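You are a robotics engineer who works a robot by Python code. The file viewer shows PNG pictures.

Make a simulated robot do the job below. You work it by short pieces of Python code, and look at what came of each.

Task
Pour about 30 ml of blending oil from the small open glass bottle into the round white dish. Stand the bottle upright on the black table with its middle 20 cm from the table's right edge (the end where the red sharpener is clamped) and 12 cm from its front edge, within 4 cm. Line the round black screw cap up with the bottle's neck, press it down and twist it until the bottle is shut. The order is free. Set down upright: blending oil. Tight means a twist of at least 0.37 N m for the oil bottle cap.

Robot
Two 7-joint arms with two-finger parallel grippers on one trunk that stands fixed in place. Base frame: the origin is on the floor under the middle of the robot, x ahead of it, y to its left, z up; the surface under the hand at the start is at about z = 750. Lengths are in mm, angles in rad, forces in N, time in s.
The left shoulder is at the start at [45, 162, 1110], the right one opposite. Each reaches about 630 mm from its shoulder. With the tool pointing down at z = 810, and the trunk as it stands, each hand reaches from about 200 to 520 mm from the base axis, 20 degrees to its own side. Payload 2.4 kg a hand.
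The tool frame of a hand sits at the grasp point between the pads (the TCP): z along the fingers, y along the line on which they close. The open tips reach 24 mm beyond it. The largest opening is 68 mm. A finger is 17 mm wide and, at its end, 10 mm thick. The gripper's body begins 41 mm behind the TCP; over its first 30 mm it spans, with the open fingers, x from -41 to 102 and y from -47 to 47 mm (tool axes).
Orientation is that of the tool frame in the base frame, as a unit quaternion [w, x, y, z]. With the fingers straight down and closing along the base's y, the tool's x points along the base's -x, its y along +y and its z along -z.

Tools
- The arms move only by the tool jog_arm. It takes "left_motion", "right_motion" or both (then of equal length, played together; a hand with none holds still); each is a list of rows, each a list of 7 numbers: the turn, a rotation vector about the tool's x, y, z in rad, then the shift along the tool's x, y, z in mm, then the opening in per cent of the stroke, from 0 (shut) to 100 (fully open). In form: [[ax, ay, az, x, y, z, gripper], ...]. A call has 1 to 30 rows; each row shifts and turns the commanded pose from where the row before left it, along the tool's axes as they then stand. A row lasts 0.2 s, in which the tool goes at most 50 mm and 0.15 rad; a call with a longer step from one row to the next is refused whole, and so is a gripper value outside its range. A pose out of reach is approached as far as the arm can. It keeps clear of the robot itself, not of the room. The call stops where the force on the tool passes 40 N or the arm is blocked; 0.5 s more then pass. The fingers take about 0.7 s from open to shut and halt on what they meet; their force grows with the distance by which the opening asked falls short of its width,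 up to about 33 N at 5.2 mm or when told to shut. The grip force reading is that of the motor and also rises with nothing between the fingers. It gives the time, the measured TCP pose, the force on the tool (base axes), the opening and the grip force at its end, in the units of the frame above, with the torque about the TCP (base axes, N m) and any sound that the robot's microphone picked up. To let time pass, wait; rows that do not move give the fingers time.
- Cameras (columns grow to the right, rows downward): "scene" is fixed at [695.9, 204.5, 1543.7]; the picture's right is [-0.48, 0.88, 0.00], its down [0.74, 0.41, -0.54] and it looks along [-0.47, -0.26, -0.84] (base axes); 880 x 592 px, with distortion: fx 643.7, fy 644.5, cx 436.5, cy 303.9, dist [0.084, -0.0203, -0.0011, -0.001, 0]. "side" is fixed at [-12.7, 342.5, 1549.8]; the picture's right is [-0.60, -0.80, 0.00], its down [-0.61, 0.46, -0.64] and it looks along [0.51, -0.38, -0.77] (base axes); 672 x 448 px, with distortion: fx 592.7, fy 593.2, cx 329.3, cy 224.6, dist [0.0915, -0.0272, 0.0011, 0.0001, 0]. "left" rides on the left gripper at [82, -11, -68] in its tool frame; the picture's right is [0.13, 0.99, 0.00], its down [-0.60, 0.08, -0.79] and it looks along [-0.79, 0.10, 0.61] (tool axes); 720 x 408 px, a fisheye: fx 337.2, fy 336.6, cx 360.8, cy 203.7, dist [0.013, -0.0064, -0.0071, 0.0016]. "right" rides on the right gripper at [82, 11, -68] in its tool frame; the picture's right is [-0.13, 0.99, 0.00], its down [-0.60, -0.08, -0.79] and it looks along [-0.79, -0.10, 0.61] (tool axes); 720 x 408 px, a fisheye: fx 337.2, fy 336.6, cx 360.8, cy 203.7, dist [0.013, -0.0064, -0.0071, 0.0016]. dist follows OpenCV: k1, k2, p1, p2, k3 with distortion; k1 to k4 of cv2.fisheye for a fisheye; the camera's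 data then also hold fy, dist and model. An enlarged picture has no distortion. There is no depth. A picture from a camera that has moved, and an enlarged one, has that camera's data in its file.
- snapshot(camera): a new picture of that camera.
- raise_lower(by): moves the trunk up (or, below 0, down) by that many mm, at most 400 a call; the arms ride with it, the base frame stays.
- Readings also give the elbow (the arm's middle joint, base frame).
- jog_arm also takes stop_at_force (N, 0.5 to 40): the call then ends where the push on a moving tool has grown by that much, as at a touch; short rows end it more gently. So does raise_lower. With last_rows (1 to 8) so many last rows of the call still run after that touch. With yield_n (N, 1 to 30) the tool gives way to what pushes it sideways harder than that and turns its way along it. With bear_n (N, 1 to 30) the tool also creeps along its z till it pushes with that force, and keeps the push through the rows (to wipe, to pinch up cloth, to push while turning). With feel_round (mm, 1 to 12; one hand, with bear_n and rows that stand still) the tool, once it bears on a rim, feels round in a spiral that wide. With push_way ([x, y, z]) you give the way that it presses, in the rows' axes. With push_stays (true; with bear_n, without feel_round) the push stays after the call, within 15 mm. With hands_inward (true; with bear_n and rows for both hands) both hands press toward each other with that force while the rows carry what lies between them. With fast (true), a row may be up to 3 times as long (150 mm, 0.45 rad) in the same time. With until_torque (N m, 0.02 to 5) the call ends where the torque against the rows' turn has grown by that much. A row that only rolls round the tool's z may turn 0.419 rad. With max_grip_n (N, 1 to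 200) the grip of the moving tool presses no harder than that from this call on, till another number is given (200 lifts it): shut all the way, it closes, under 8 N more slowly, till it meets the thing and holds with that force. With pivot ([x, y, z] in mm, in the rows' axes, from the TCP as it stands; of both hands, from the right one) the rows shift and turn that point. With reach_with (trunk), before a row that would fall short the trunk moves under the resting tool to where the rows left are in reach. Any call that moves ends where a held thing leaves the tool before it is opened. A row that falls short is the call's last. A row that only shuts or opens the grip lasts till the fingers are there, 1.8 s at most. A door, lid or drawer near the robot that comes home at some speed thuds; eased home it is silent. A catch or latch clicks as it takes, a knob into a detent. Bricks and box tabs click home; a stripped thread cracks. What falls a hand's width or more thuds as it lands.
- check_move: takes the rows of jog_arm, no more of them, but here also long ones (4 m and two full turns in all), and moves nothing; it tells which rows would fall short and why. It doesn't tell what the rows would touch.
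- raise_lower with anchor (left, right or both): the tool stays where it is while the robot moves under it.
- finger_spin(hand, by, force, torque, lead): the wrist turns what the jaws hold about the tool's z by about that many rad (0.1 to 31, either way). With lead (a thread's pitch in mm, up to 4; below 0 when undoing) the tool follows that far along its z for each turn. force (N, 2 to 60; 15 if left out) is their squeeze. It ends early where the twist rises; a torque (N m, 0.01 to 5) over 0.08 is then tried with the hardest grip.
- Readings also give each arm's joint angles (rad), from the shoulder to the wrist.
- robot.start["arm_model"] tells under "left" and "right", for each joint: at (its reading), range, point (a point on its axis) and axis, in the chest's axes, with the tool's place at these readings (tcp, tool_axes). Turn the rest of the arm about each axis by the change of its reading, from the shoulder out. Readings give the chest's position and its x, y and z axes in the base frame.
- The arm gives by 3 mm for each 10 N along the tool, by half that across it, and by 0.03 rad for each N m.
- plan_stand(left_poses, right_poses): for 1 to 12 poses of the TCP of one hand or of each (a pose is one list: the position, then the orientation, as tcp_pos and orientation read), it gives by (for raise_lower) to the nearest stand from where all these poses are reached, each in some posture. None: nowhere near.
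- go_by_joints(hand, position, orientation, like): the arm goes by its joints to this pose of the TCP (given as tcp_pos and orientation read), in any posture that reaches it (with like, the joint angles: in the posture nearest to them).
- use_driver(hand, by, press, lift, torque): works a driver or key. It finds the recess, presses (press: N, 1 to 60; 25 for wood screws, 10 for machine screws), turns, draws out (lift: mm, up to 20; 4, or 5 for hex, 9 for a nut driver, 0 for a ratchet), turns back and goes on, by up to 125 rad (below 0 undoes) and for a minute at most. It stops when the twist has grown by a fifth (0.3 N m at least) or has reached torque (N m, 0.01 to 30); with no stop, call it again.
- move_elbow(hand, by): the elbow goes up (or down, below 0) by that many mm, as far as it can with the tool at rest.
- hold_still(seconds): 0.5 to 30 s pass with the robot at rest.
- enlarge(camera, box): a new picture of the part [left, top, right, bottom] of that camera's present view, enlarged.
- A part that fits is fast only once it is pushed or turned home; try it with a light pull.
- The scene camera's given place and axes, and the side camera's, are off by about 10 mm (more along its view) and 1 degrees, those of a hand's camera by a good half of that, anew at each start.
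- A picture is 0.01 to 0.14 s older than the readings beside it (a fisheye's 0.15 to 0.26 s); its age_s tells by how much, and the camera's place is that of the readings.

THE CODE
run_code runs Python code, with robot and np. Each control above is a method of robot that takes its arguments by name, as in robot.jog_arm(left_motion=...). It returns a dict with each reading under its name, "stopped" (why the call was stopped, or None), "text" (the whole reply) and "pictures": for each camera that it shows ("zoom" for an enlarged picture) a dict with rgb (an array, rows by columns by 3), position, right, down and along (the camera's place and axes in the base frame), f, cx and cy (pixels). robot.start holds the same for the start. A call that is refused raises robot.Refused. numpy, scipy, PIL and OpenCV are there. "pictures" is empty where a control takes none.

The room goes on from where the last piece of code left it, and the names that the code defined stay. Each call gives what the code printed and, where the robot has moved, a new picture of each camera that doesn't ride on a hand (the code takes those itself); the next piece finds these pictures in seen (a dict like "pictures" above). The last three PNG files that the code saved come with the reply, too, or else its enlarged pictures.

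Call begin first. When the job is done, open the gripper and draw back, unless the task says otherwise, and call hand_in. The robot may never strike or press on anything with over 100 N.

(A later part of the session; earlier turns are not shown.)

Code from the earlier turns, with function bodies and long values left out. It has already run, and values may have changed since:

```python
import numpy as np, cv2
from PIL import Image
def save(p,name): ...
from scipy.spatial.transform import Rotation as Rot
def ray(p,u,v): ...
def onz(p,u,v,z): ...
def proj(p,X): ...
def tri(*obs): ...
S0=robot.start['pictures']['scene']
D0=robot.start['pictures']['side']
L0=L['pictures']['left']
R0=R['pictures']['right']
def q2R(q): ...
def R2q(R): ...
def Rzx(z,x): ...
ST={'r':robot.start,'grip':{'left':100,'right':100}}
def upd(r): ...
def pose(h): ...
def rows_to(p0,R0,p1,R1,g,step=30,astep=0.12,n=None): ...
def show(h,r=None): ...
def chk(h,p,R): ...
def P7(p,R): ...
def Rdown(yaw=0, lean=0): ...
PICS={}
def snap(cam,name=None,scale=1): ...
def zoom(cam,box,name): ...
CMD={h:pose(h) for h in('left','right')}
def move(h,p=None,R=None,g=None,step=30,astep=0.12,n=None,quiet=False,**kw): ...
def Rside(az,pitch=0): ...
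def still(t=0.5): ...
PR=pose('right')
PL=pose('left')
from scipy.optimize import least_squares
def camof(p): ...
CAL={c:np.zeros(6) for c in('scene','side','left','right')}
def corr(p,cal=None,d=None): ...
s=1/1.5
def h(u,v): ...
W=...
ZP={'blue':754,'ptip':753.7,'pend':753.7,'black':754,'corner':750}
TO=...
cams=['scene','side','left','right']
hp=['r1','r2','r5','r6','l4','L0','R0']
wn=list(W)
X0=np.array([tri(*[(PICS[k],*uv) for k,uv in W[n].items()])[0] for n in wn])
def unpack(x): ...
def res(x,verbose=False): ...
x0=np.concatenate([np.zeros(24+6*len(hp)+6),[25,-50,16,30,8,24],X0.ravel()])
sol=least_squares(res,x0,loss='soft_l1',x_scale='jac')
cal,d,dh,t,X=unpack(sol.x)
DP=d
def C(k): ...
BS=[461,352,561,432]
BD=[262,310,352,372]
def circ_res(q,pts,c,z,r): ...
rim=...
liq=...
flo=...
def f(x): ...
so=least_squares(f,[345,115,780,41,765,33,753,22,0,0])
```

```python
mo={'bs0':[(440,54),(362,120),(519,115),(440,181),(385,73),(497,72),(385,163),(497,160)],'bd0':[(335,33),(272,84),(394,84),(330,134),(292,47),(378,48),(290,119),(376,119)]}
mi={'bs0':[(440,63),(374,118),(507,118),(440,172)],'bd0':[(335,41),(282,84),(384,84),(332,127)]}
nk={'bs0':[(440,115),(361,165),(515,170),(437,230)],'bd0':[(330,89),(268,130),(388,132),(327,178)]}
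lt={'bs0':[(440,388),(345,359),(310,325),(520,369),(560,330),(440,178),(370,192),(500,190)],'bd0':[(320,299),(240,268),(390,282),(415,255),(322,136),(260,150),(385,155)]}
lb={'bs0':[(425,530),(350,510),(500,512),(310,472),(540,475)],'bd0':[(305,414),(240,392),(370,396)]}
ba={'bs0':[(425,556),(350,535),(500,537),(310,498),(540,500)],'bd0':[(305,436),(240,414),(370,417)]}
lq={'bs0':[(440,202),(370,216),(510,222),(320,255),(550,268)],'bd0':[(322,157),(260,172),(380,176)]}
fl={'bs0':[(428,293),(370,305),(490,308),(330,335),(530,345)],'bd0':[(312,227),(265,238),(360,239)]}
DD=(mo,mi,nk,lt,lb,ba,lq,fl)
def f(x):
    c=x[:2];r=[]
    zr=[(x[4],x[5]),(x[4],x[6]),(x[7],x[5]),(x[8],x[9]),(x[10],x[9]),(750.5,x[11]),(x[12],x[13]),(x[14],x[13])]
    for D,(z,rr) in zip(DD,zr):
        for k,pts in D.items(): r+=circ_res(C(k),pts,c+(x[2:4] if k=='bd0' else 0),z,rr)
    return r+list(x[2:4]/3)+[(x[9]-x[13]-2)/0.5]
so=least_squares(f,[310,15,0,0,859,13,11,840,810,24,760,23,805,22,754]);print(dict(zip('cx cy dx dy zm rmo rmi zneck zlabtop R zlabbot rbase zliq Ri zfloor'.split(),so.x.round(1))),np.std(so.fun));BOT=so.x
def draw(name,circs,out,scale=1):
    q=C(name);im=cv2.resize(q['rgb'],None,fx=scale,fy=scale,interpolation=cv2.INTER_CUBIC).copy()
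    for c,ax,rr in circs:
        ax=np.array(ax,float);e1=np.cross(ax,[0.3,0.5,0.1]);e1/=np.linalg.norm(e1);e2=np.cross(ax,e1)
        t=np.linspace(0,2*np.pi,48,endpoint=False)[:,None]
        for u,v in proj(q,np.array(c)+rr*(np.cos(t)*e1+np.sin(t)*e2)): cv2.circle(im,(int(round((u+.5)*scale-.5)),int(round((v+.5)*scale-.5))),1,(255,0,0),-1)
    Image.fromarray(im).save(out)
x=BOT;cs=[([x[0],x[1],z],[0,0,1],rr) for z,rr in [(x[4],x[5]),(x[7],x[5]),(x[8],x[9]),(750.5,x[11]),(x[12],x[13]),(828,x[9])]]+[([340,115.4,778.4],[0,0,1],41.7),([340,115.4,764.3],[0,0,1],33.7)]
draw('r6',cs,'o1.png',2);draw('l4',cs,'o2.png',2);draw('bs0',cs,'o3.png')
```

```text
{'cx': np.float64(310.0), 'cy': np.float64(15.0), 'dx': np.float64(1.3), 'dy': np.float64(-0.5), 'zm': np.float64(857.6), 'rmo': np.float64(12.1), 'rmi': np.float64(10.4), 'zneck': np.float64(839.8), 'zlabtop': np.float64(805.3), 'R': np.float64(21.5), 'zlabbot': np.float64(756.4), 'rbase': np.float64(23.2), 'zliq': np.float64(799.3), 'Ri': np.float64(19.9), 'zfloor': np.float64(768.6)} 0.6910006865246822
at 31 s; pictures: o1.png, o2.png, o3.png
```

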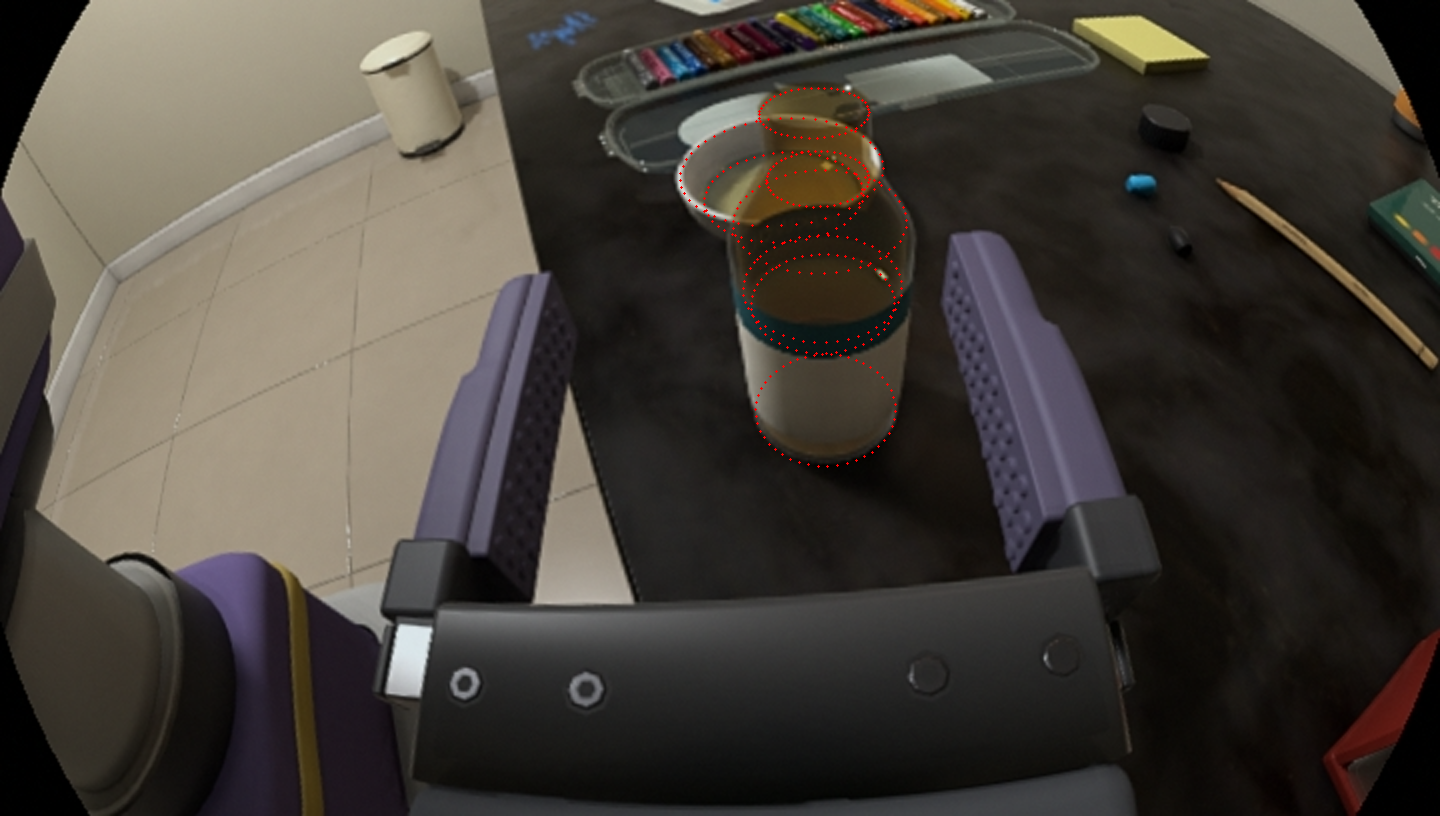

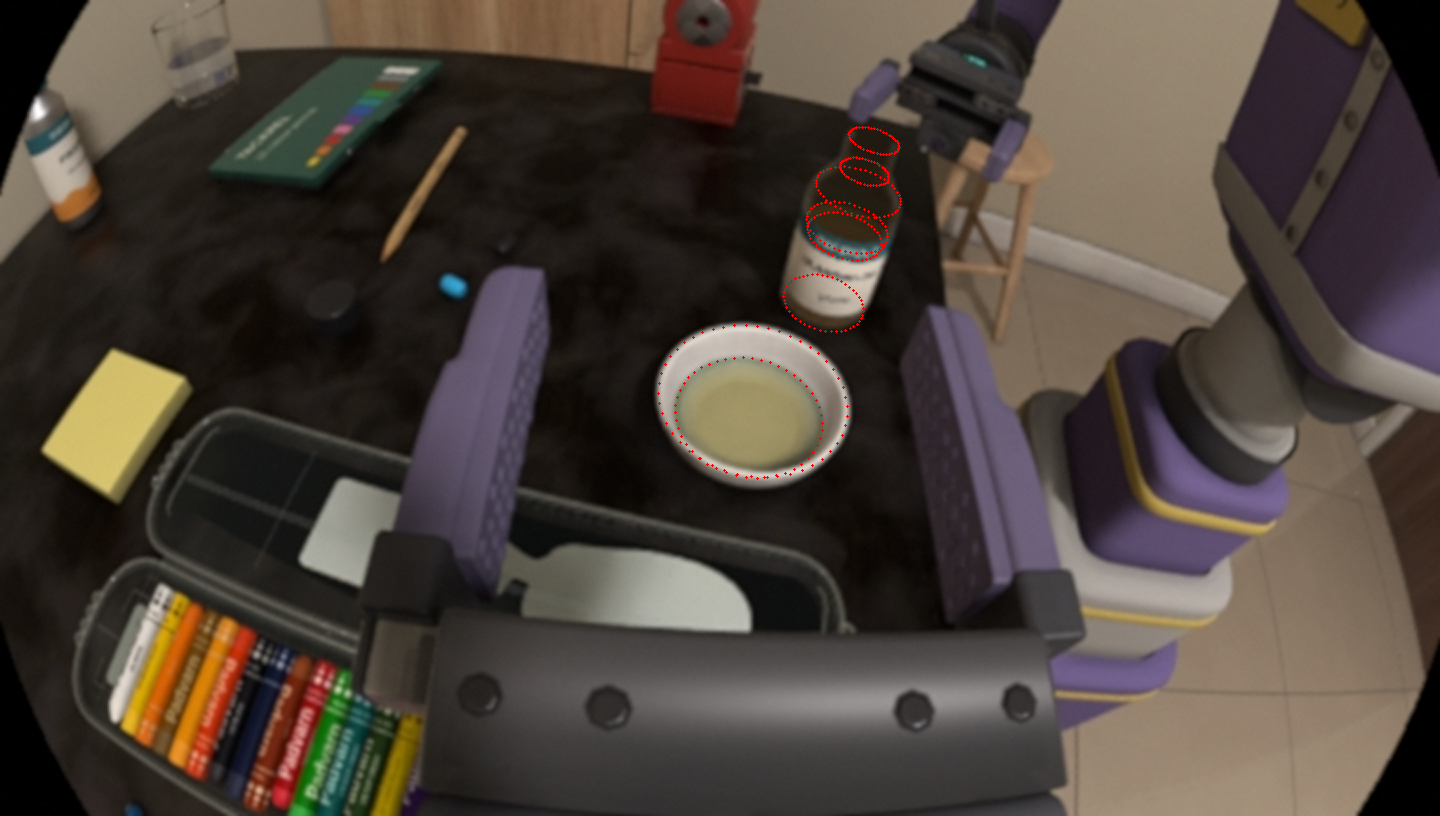

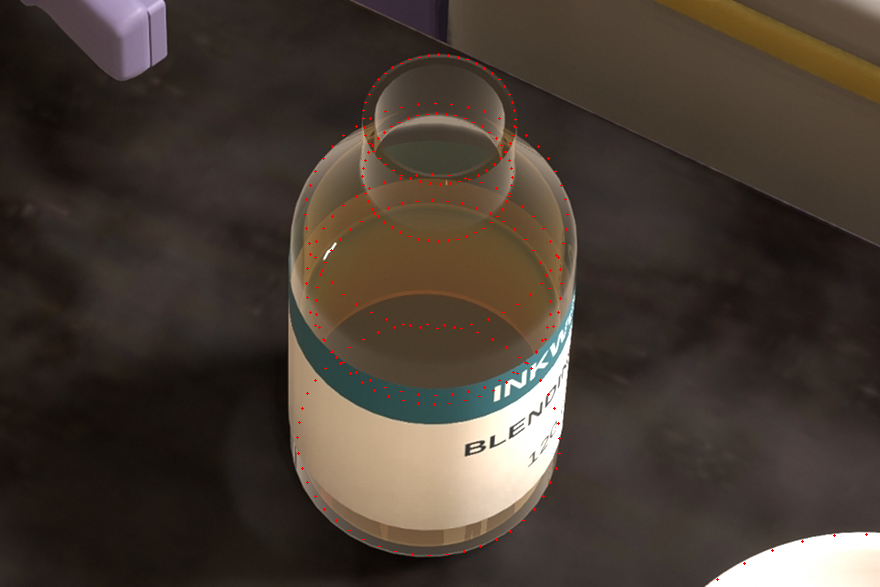

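```python
from scipy.ndimage import map_coordinates, gaussian_filter
DC=np.array([340.0,115.4])
def edgepts(name,z,r,angs,w=2.5,feat=lambda a:a[...,0]+a[...,2],sign=1,c=DC,sig=1.0):
    q=C(name);F=gaussian_filter(feat(q['rgb'].astype(float)),sig);out=[]
    rs=np.arange(-w,w,0.05)+r
    for a in np.radians(angs):
        P=np.stack([c[0]+rs*np.cos(a),c[1]+rs*np.sin(a),0*rs+z],1);uv=proj(q,P)
        v=map_coordinates(F,[uv[:,1],uv[:,0]],order=1);g=sign*np.gradient(v);i=np.argmax(g)
        out.append((*uv[i],g[i]))
    return np.array(out)
def camaz(name): d=DC-C(name)['position'][:2]; return np.degrees(np.arctan2(d[1],d[0]))
def fitc(name,pts,z0,r0,c=None):
    q=C(name)
    so=least_squares(lambda x:circ_res(q,pts[:,:2],x[:2],z0,x[2]),[*DC,r0],loss='soft_l1',f_scale=0.1);return so.x,np.median(np.abs(so.fun))
for n in('ds0','dd0'):
    az=camaz(n);q=C(n);d=np.array([np.cos(np.radians(az)),np.sin(np.radians(az))]);tn=np.linalg.norm(DC-q['position'][:2])/(q['position'][2]-765)
    e1=edgepts(n,778.4,41.7,az+np.arange(-110,111,5),sign=-1);a,ea=fitc(n,e1,778.4,41.7)
    e2=edgepts(n,764.3,33.7,az+np.arange(-125,126,5),w=1.5);b,eb=fitc(n,e2,764.3,33.7)
    e3=edgepts(n,759.4,23.3,az+np.arange(0,360,5),w=1.5,sig=2.5);c_,ec=fitc(n,e3,759.4,23.3)
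    print(n,'tan',tn,'rim',a,ea,'liq',b,eb,'z',764.3+(b[:2]-a[:2])@d/tn,'ring',c_,ec,'z',759.4+(c_[:2]-a[:2])@d/tn)
Rg=Rside(70);B0=np.array([310.3,14.8,807])
move('right',B0-70*Rg[:,2]+[1.5,1,0],Rg,step=15);still();snap('right','r7',1.5);snap('left','l5',1.5)
draw('r7',cs[:6],'o1.png',2)
```

```text
ds0 tan 0.46491670166781773 rim [339.81 115.11  41.71] 0.113916431623025 liq [339.96 115.06  33.78] 0.15115700375657326 z 764.0044508370925 ring [339.85 116.08  23.62] 0.28260853111710915 z 758.7934886049101
dd0 tan 0.5327119608997564 rim [339.95 115.67  42.14] 0.07219244739788166 liq [340.46 115.17  34.02] 0.07909275692365014 z 765.6164392881911 ring [340.07 115.22  22.94] 0.9344102743900589 z 760.0523161610117
right t 31.7 p [285.4 -48.5 806.2] z [0.346, 0.938, -0.001] x [-0.001, 0.001, 1.0] F [1.0, 0.8, 0.0] T [-0.03, 0.01, 0.01] w 67.7 gf 0.0 q [0.709, 0.883, -1.674, 1.606, -2.585, -0.747, 0.136] elb [139.7, -328.2, 968.4] stop None
   err [-2.46  1.48 -0.8 ] [-0.001, -0.001, -0.004]
at 32 s; pictures: scene, side, r7.png, l5.png, o1.png
```

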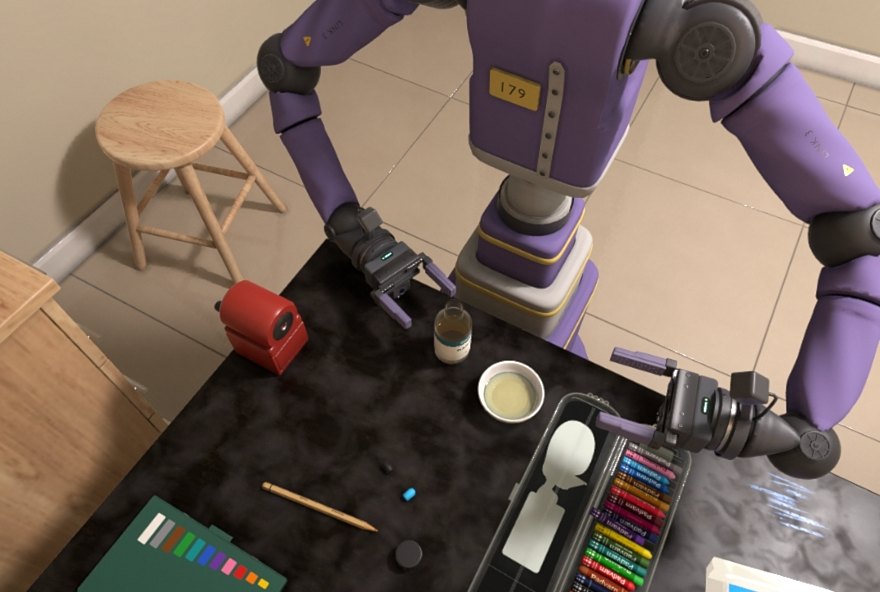

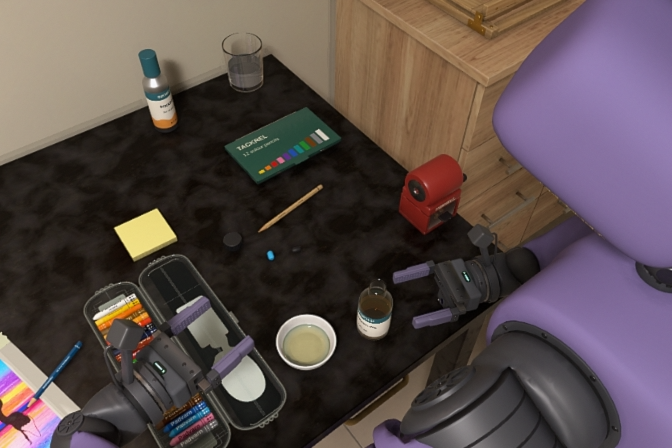

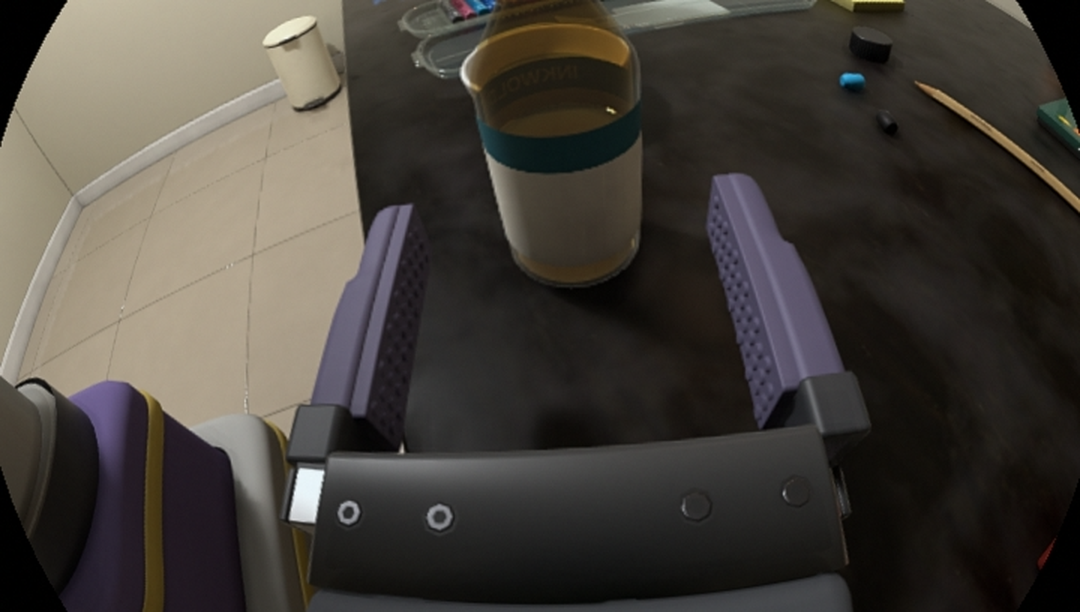

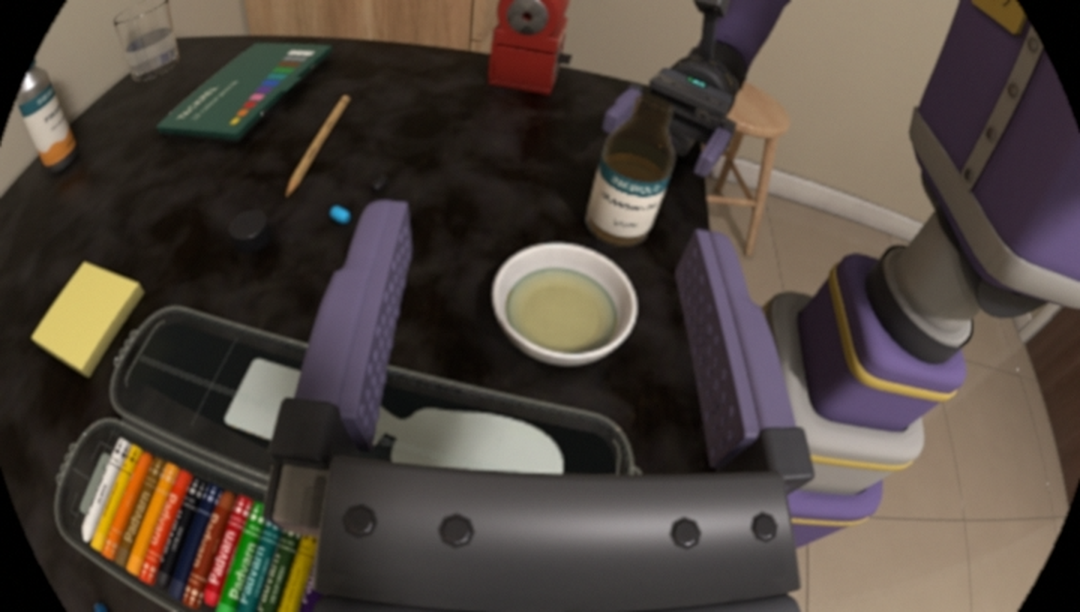

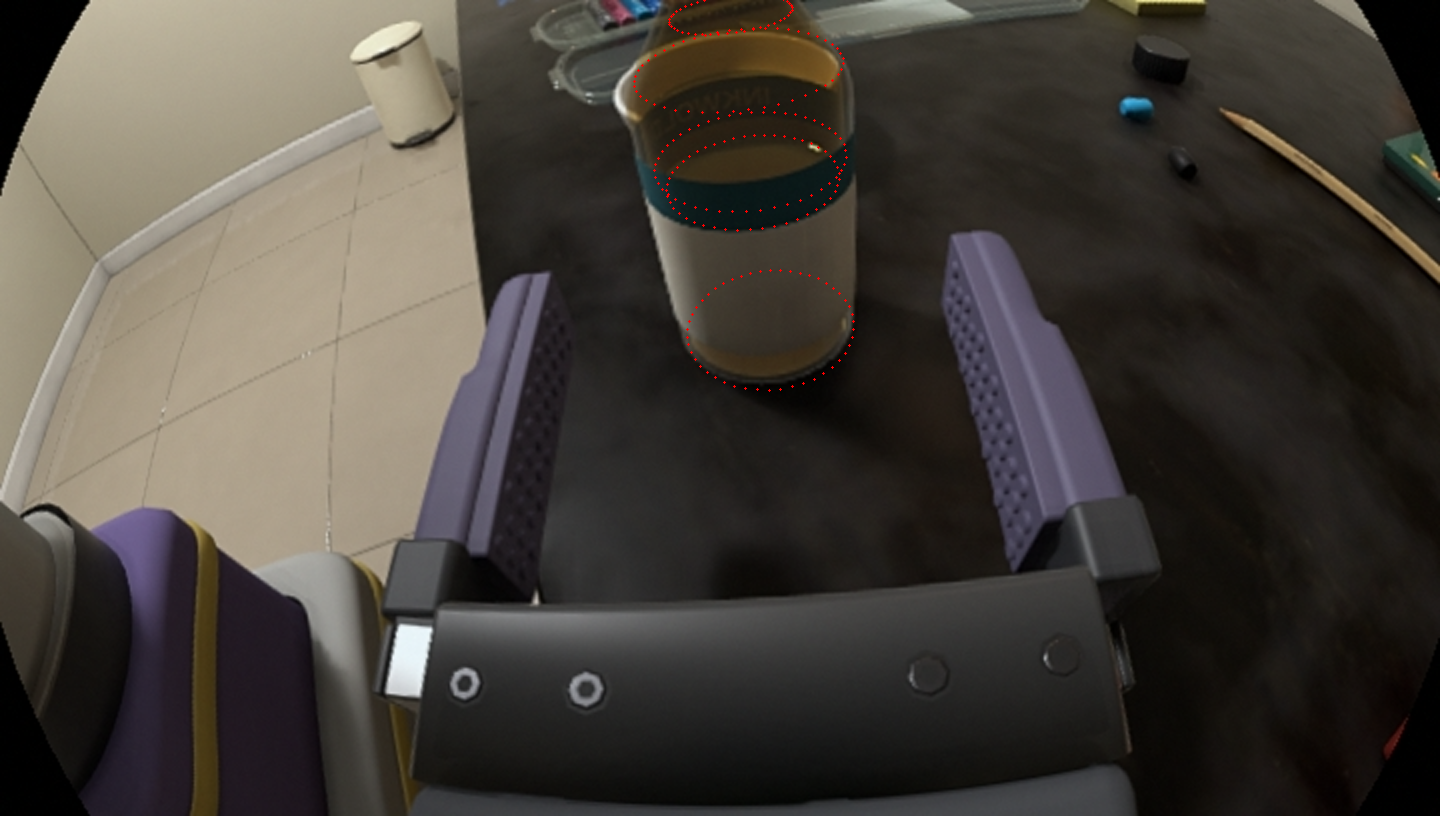

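```python
move('right',B0-30*Rg[:,2]+[1.5,1,0],Rg,step=12)
move('right',B0-2*Rg[:,2]+[1.5,1,0],Rg,step=5,stop_at_force=4);still();snap('right','r8',1.5)
zoom('scene',[380,270,520,380],'z1');zoom('side',[320,250,460,350],'z2')
```

```text
right t 33.5 p [300.4 -10.1 807.7] z [0.344, 0.939, -0.002] x [-0.002, 0.002, 1.0] F [-0.4, 0.4, 0.2] T [-0.01, 0.01, 0.02] w 67.7 gf 0.0 q [0.719, 0.768, -1.641, 1.583, -2.546, -0.646, 0.11] elb [152.7, -310.2, 955.8] stop None
   err [-1.14  2.29  0.7 ] [-0.002, -0.002, -0.003]
right t 35.1 p [312.   16.4 807.9] z [0.347, 0.938, 0.0] x [0.0, 0.0, 1.0] F [-0.2, -0.2, 0.4] T [0.0, 0.01, -0.02] w 67.7 gf 0.1 q [0.733, 0.675, -1.623, 1.536, -2.525, -0.595, 0.106] elb [160.8, -291.9, 947.1] stop None
   err [0.88 2.48 0.9 ] [0.0, -0.0, -0.005]
at 36 s; pictures: scene, side, r8.png, z1.png, z2.png
```

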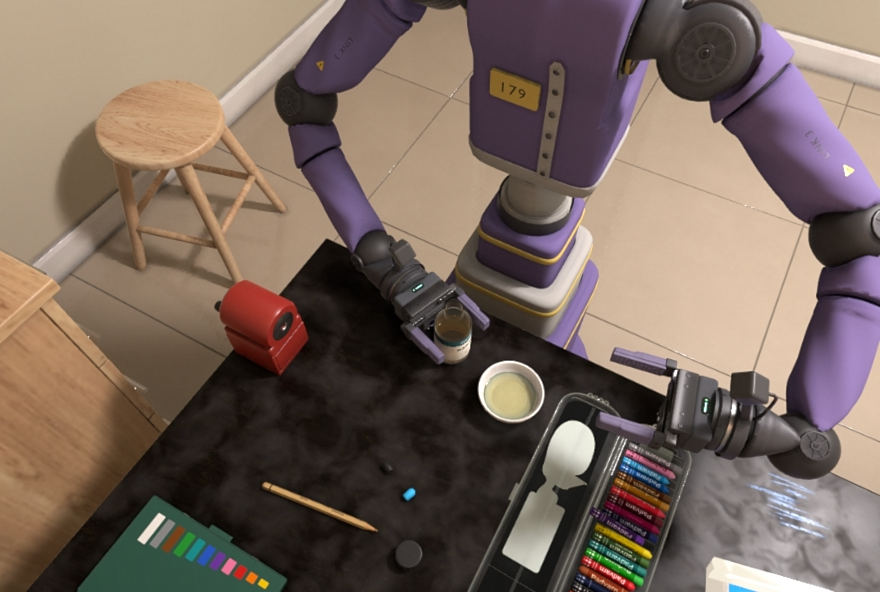

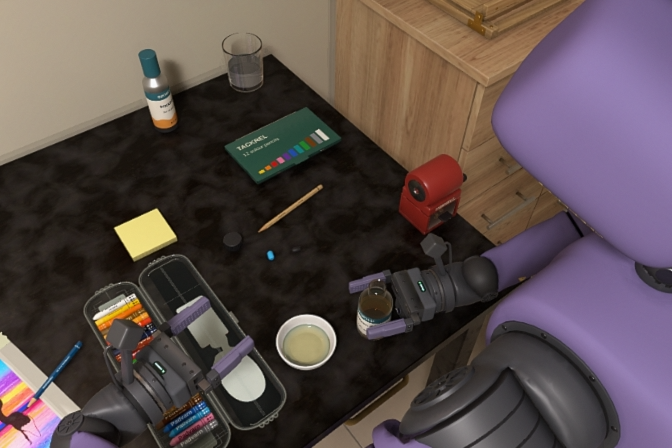

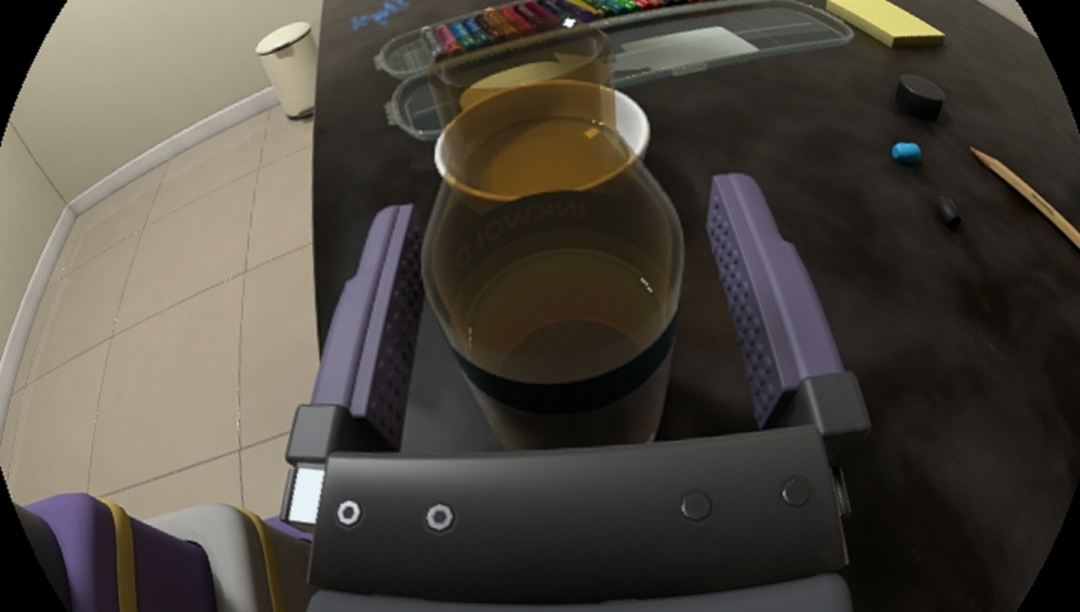

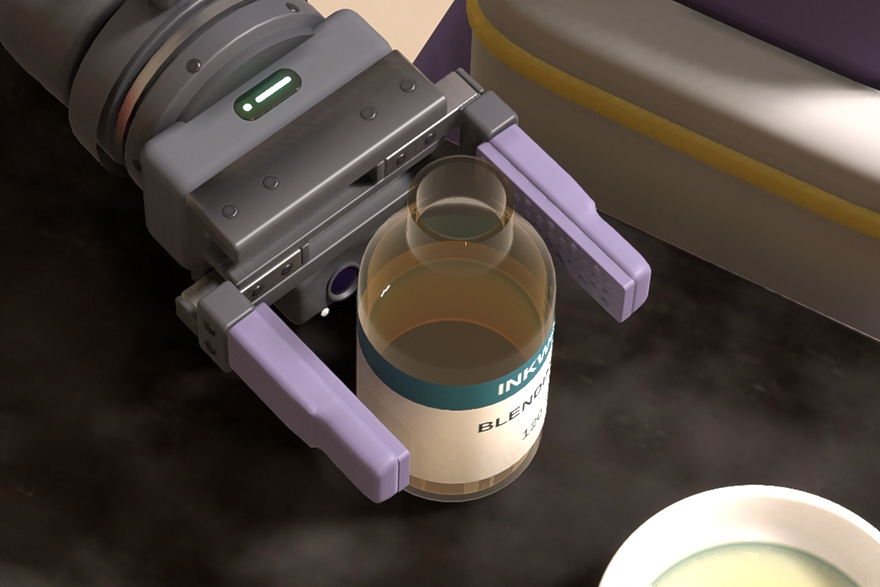

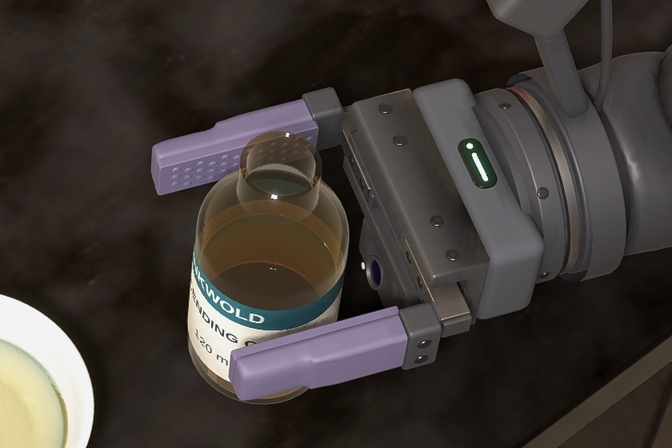

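```python
def grip(h,vals,**kw):
    r=upd(robot.jog_arm(**{h+'_motion':[[0,0,0,0,0,0,float(v)] for v in vals]},**kw));ST['grip'][h]=vals[-1];show(h);return r
grip('right',[85,78,73,68,63,58,52,45,45,45]);still();show('right')
snap('right','r9',1.5);zoom('scene',[400,292,508,368],'bs1')
p,R=CMD['right'];PG=p.copy()
move('right',p+[0,0,30],step=8);still();show('right');snap('right','r10',1.5)
```

```text
right t 38.2 p [311.7  16.4 808.2] z [0.342, 0.94, -0.0] x [-0.005, 0.002, 1.0] F [-0.5, -1.6, 2.5] T [-0.05, -0.01, -0.02] w 47.1 gf 32.2 q [0.733, 0.675, -1.623, 1.534, -2.527, -0.597, 0.103] elb [159.6, -291.5, 948.3] stop None
right t 38.7 p [311.7  16.4 808.2] z [0.347, 0.938, 0.001] x [-0.004, 0.001, 1.0] F [-0.2, -1.1, 3.8] T [-0.03, -0.01, 0.02] w 47.1 gf 32.4 q [0.733, 0.675, -1.623, 1.534, -2.527, -0.597, 0.103] elb [159.6, -291.5, 948.3] stop None
right t 40.0 p [310.5  15.6 834.6] z [0.346, 0.938, -0.0] x [-0.005, 0.002, 1.0] F [0.4, 0.2, -1.9] T [0.0, 0.03, 0.01] w 47.1 gf 31.2 q [0.752, 0.749, -1.587, 1.698, -2.491, -0.496, 0.077] elb [160.7, -304.7, 957.6] stop None
   err [-0.62  1.68 -2.4 ] [-0.002, -0.005, -0.004]
right t 40.5 p [310.7  15.7 834.6] z [0.346, 0.938, -0.0] x [-0.005, 0.002, 1.0] F [0.9, -0.6, -0.2] T [0.06, -0.01, -0.01] w 47.1 gf 32.2 q [0.752, 0.749, -1.587, 1.698, -2.491, -0.496, 0.077] elb [160.7, -304.7, 957.6] stop None
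at 40 s; pictures: scene, side, r9.png, bs1.png, r10.png
```

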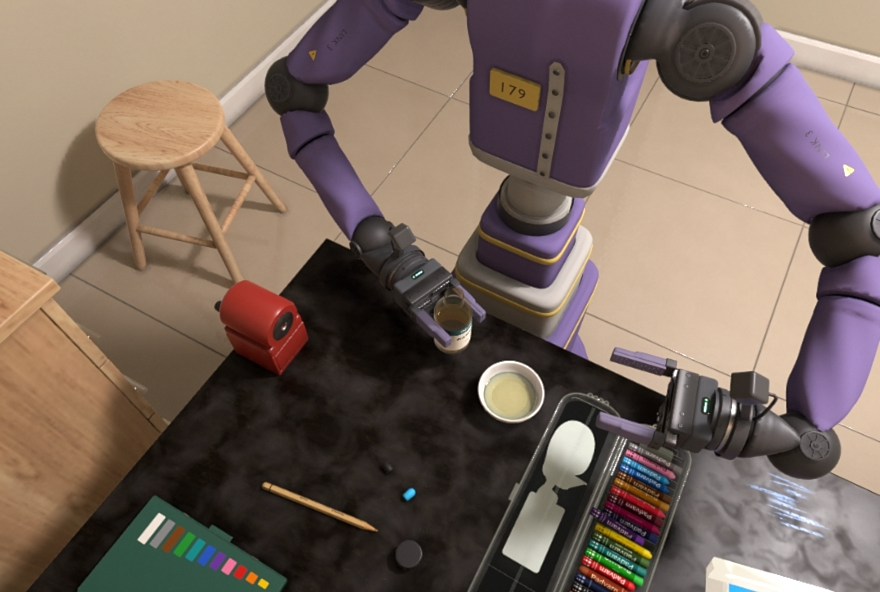

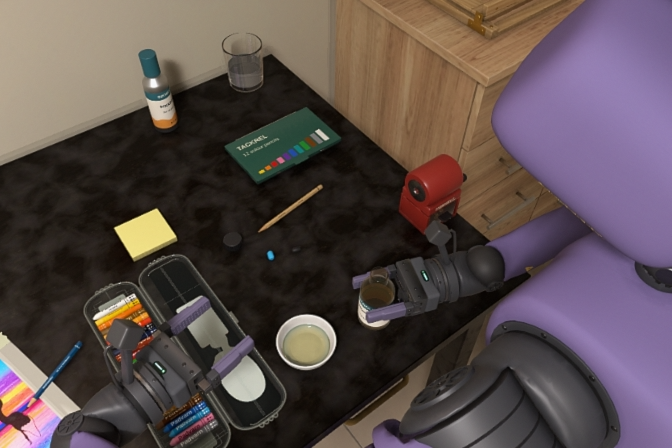

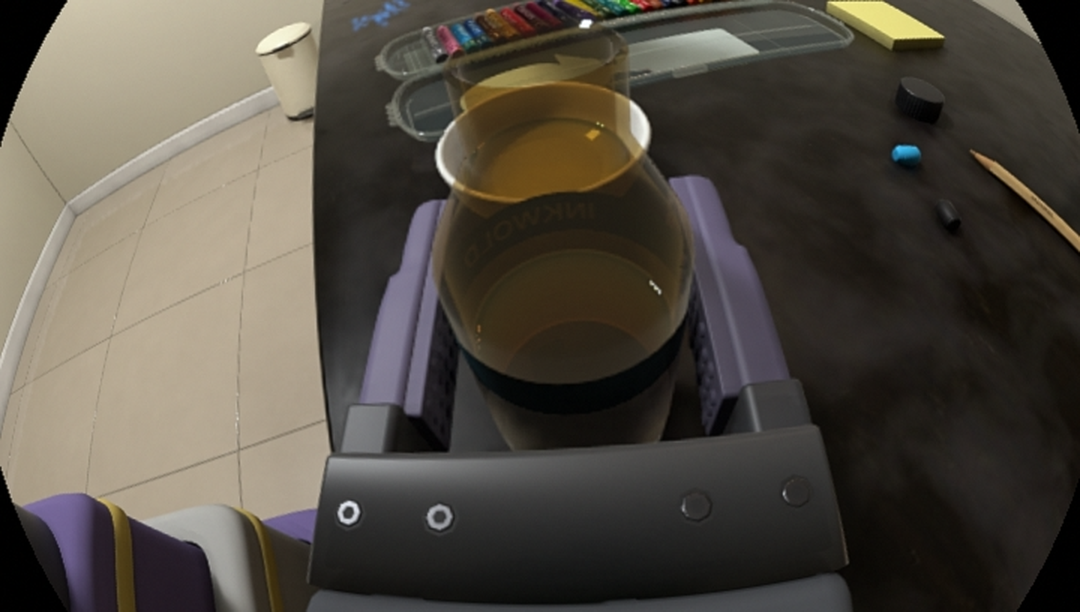

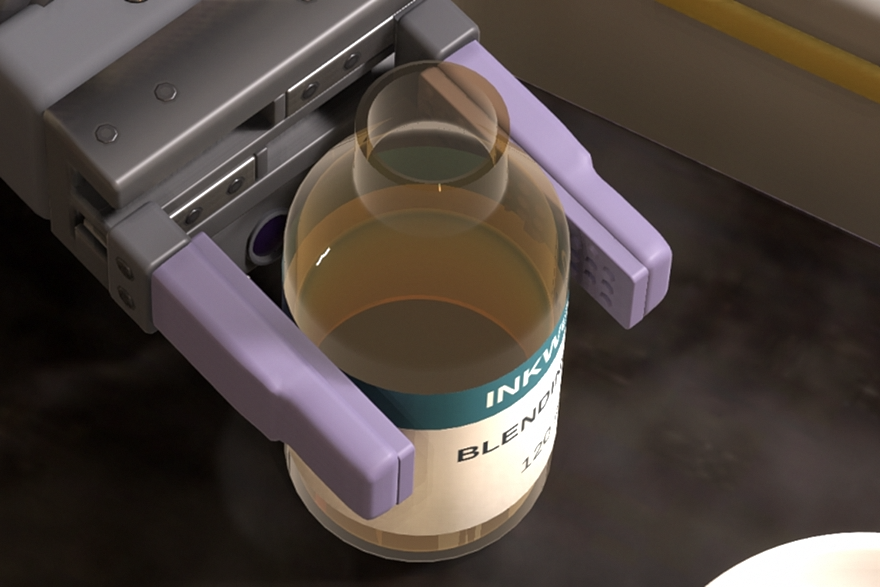

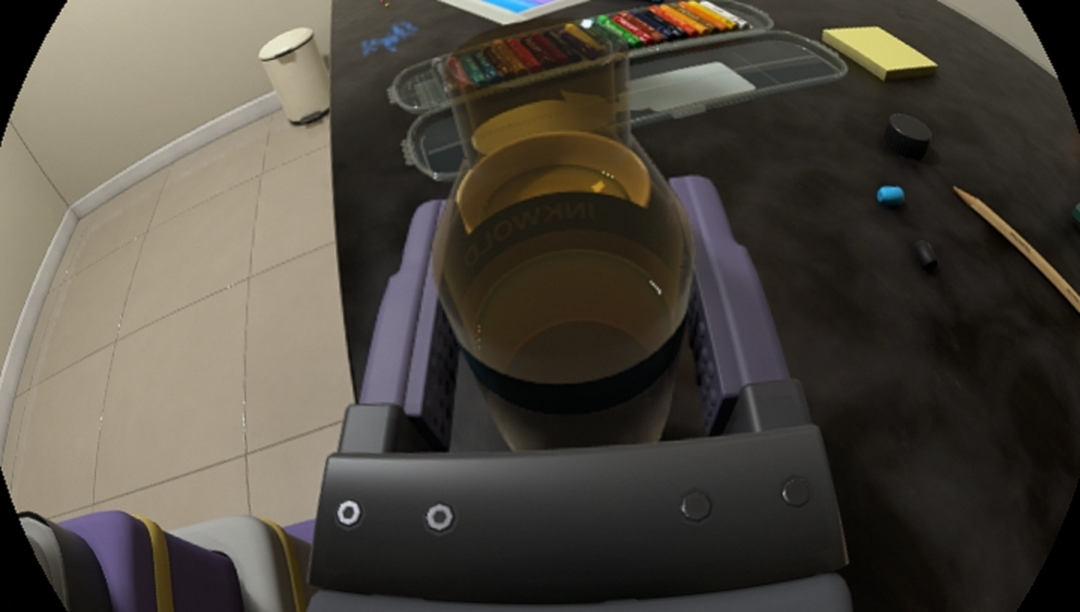

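```python
BL=[316,155,436,250]
zoom('left',BL,'dl0');zoom('right',[250,120,500,290],'lev0')
LIPT=np.array([50.5,11,0.]);AZ=75
def pourpose(th,lip):
    R=Rside(AZ)@Rot.from_rotvec([0,0,np.radians(th)]).as_matrix();return np.array(lip)-R@LIPT,R
LIP=np.array([337.,116.,823.])
for th in (55,70,80,90): print(th,pourpose(th,LIP)[0])
chk('right',*pourpose(90,LIP))
move('right',[305,20,858],step=10)
move('right',[292,126,858],Rside(AZ),step=12)
move('right',*pourpose(55,LIP+[0,0,35]),step=6,astep=0.07);still()
zoom('scene',[440,310,580,440],'z1');zoom('side',[260,280,400,380],'z2');zoom('left',[290,90,490,250],'z3')
```

```text
55 [290.95 128.34 803.05]
70 [287.53 129.26 816.06]
80 [287.12 129.37 825.06]
90 [288.22 129.07 834.  ]
every row is in reach
right t 41.3 p [305.4  20.4 856.6] z [0.343, 0.939, -0.001] x [-0.004, 0.003, 1.0] F [0.7, 0.1, -2.0] T [0.02, -0.01, -0.03] w 47.1 gf 32.0 q [0.738, 0.784, -1.534, 1.82, -2.45, -0.4, 0.03] elb [156.3, -311.9, 961.3] stop None
   err [ 0.4  0.4 -1.4] [-0.003, -0.004, -0.001]
right t 43.6 p [292.  126.7 857.3] z [0.264, 0.965, -0.004] x [0.001, 0.004, 1.0] F [0.4, 0.4, -2.1] T [0.01, -0.02, -0.01] w 47.1 gf 32.5 q [0.712, 0.422, -1.492, 1.674, -2.412, -0.211, -0.073] elb [182.6, -238.4, 925.6] stop None
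   err [ 0.   0.7 -0.7] [-0.004, 0.001, -0.005]
right t 47.6 p [291.2 130.6 836.9] z [0.262, 0.965, -0.003] x [0.786, -0.211, 0.581] F [0.1, 0.6, -1.8] T [-0.02, 0.01, 0.02] w 47.1 gf 32.6 q [0.85, 0.374, -1.731, 1.573, -2.063, -0.398, 0.642] elb [200.8, -223.1, 936.7] stop None
   err [ 0.25  2.26 -1.15] [-0.005, -0.008, -0.003]
at 48 s; pictures: scene, side, z1.png, z2.png, z3.png
```

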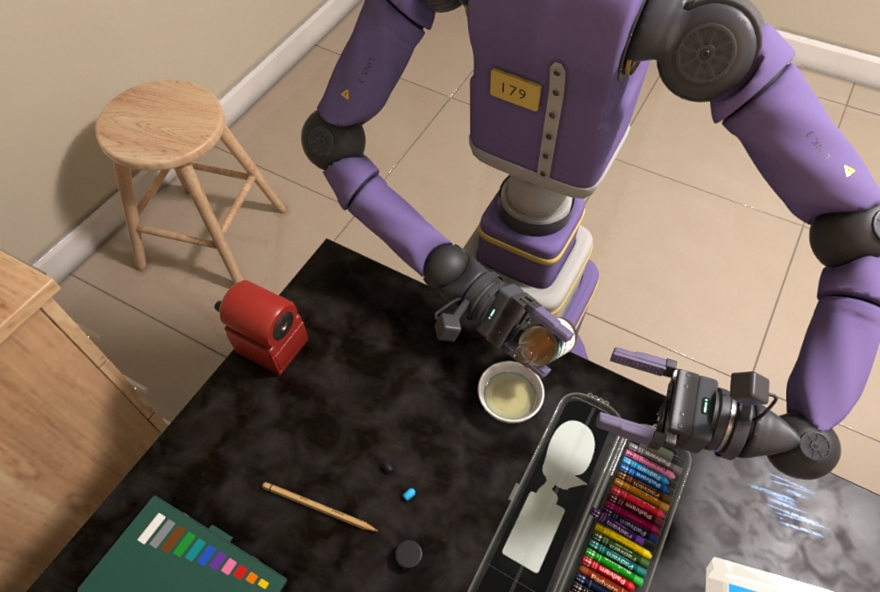

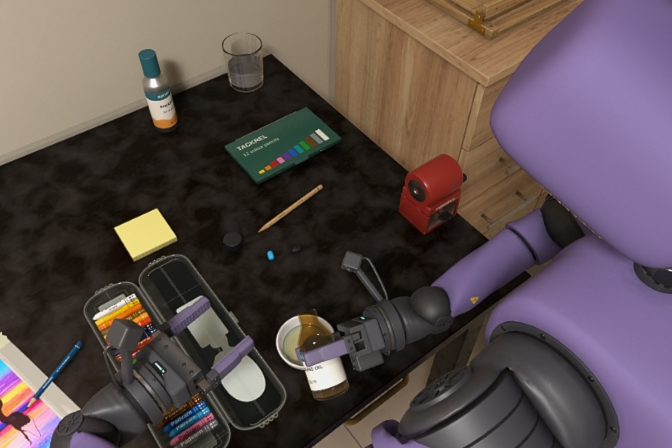

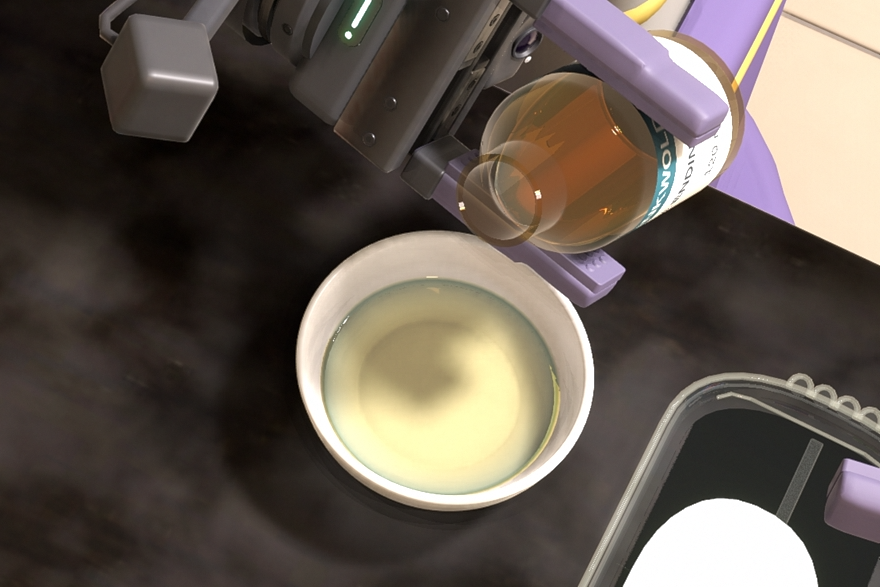

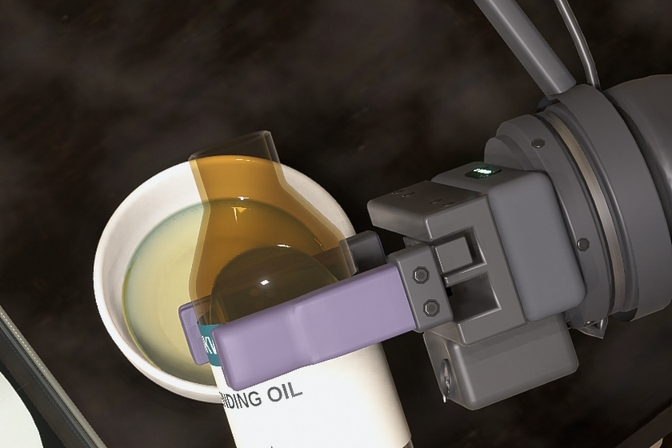

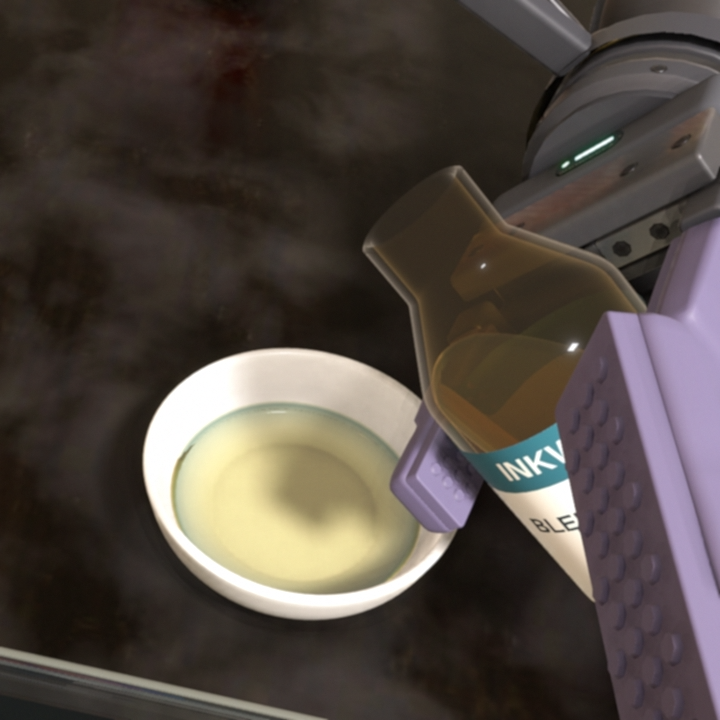

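```python
Xm,e=tri((C('z1'),501,200),(C('z2'),229,143),(C('z3'),413,207));p,R=CMD['right'];print(Xm,e,'in tool',R.T@(Xm-p))
zz=np.arange(3,108,0.25);ri=np.interp(zz,[3,70,76,91,108],[21.6,21.6,20.3,10.4,10.4])
def held(th,head=0):
    t=np.radians(th);y0=10.4-(108-zz)/np.tan(t)-head/np.sin(t)
    c=np.clip(y0/ri,-1,1);A=ri**2*(np.arccos(c)-c*np.sqrt(1-c*c));return A.sum()*0.25/1000
print('cap',(np.pi*ri**2).sum()*.25/1000,[(t,round(held(t),1)) for t in range(66,92,2)])
def pourpose(th,lipxy=(337,115.5),z=825.5):
    p,R=Rside(AZ)@np.zeros(3),Rside(AZ)@Rot.from_rotvec([0,0,np.radians(th)]).as_matrix()
    p=np.array([*lipxy,0])-R@LIPT;p[2]=z;return p,R
move('right',*pourpose(68,z=828),step=3,astep=0.03);still(1)
BLz=[310,110,470,270]
zoom('scene',[450,325,570,430],'z1');zoom('side',[260,290,380,380],'z2');zoom('left',BLz,'z3')
```

```text
[332.39 118.19 867.41] [0.4, 0.5, 0.2] in tool [51.79  0.42  0.93]
cap 123.88625898272808 [(66, np.float64(104.3)), (68, np.float64(100.9)), (70, np.float64(96.7)), (72, np.float64(91.5)), (74, np.float64(85.1)), (76, np.float64(77.7)), (78, np.float64(69.9)), (80, np.float64(61.9)), (82, np.float64(53.9)), (84, np.float64(45.8)), (86, np.float64(38.0)), (88, np.float64(30.4)), (90, np.float64(23.3))]
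right t 50.1 p [288.3 129.4 828.4] z [0.259, 0.966, -0.001] x [0.895, -0.239, 0.377] F [0.0, -0.2, -1.2] T [0.01, -0.02, 0.03] w 47.1 gf 32.2 q [0.874, 0.351, -1.81, 1.525, -2.032, -0.476, 0.869] elb [201.4, -218.8, 941.0] stop None
   err [0.51 0.71 0.4 ] [-0.001, -0.002, 0.0]
at 51 s; pictures: scene, side, z1.png, z2.png, z3.png
```

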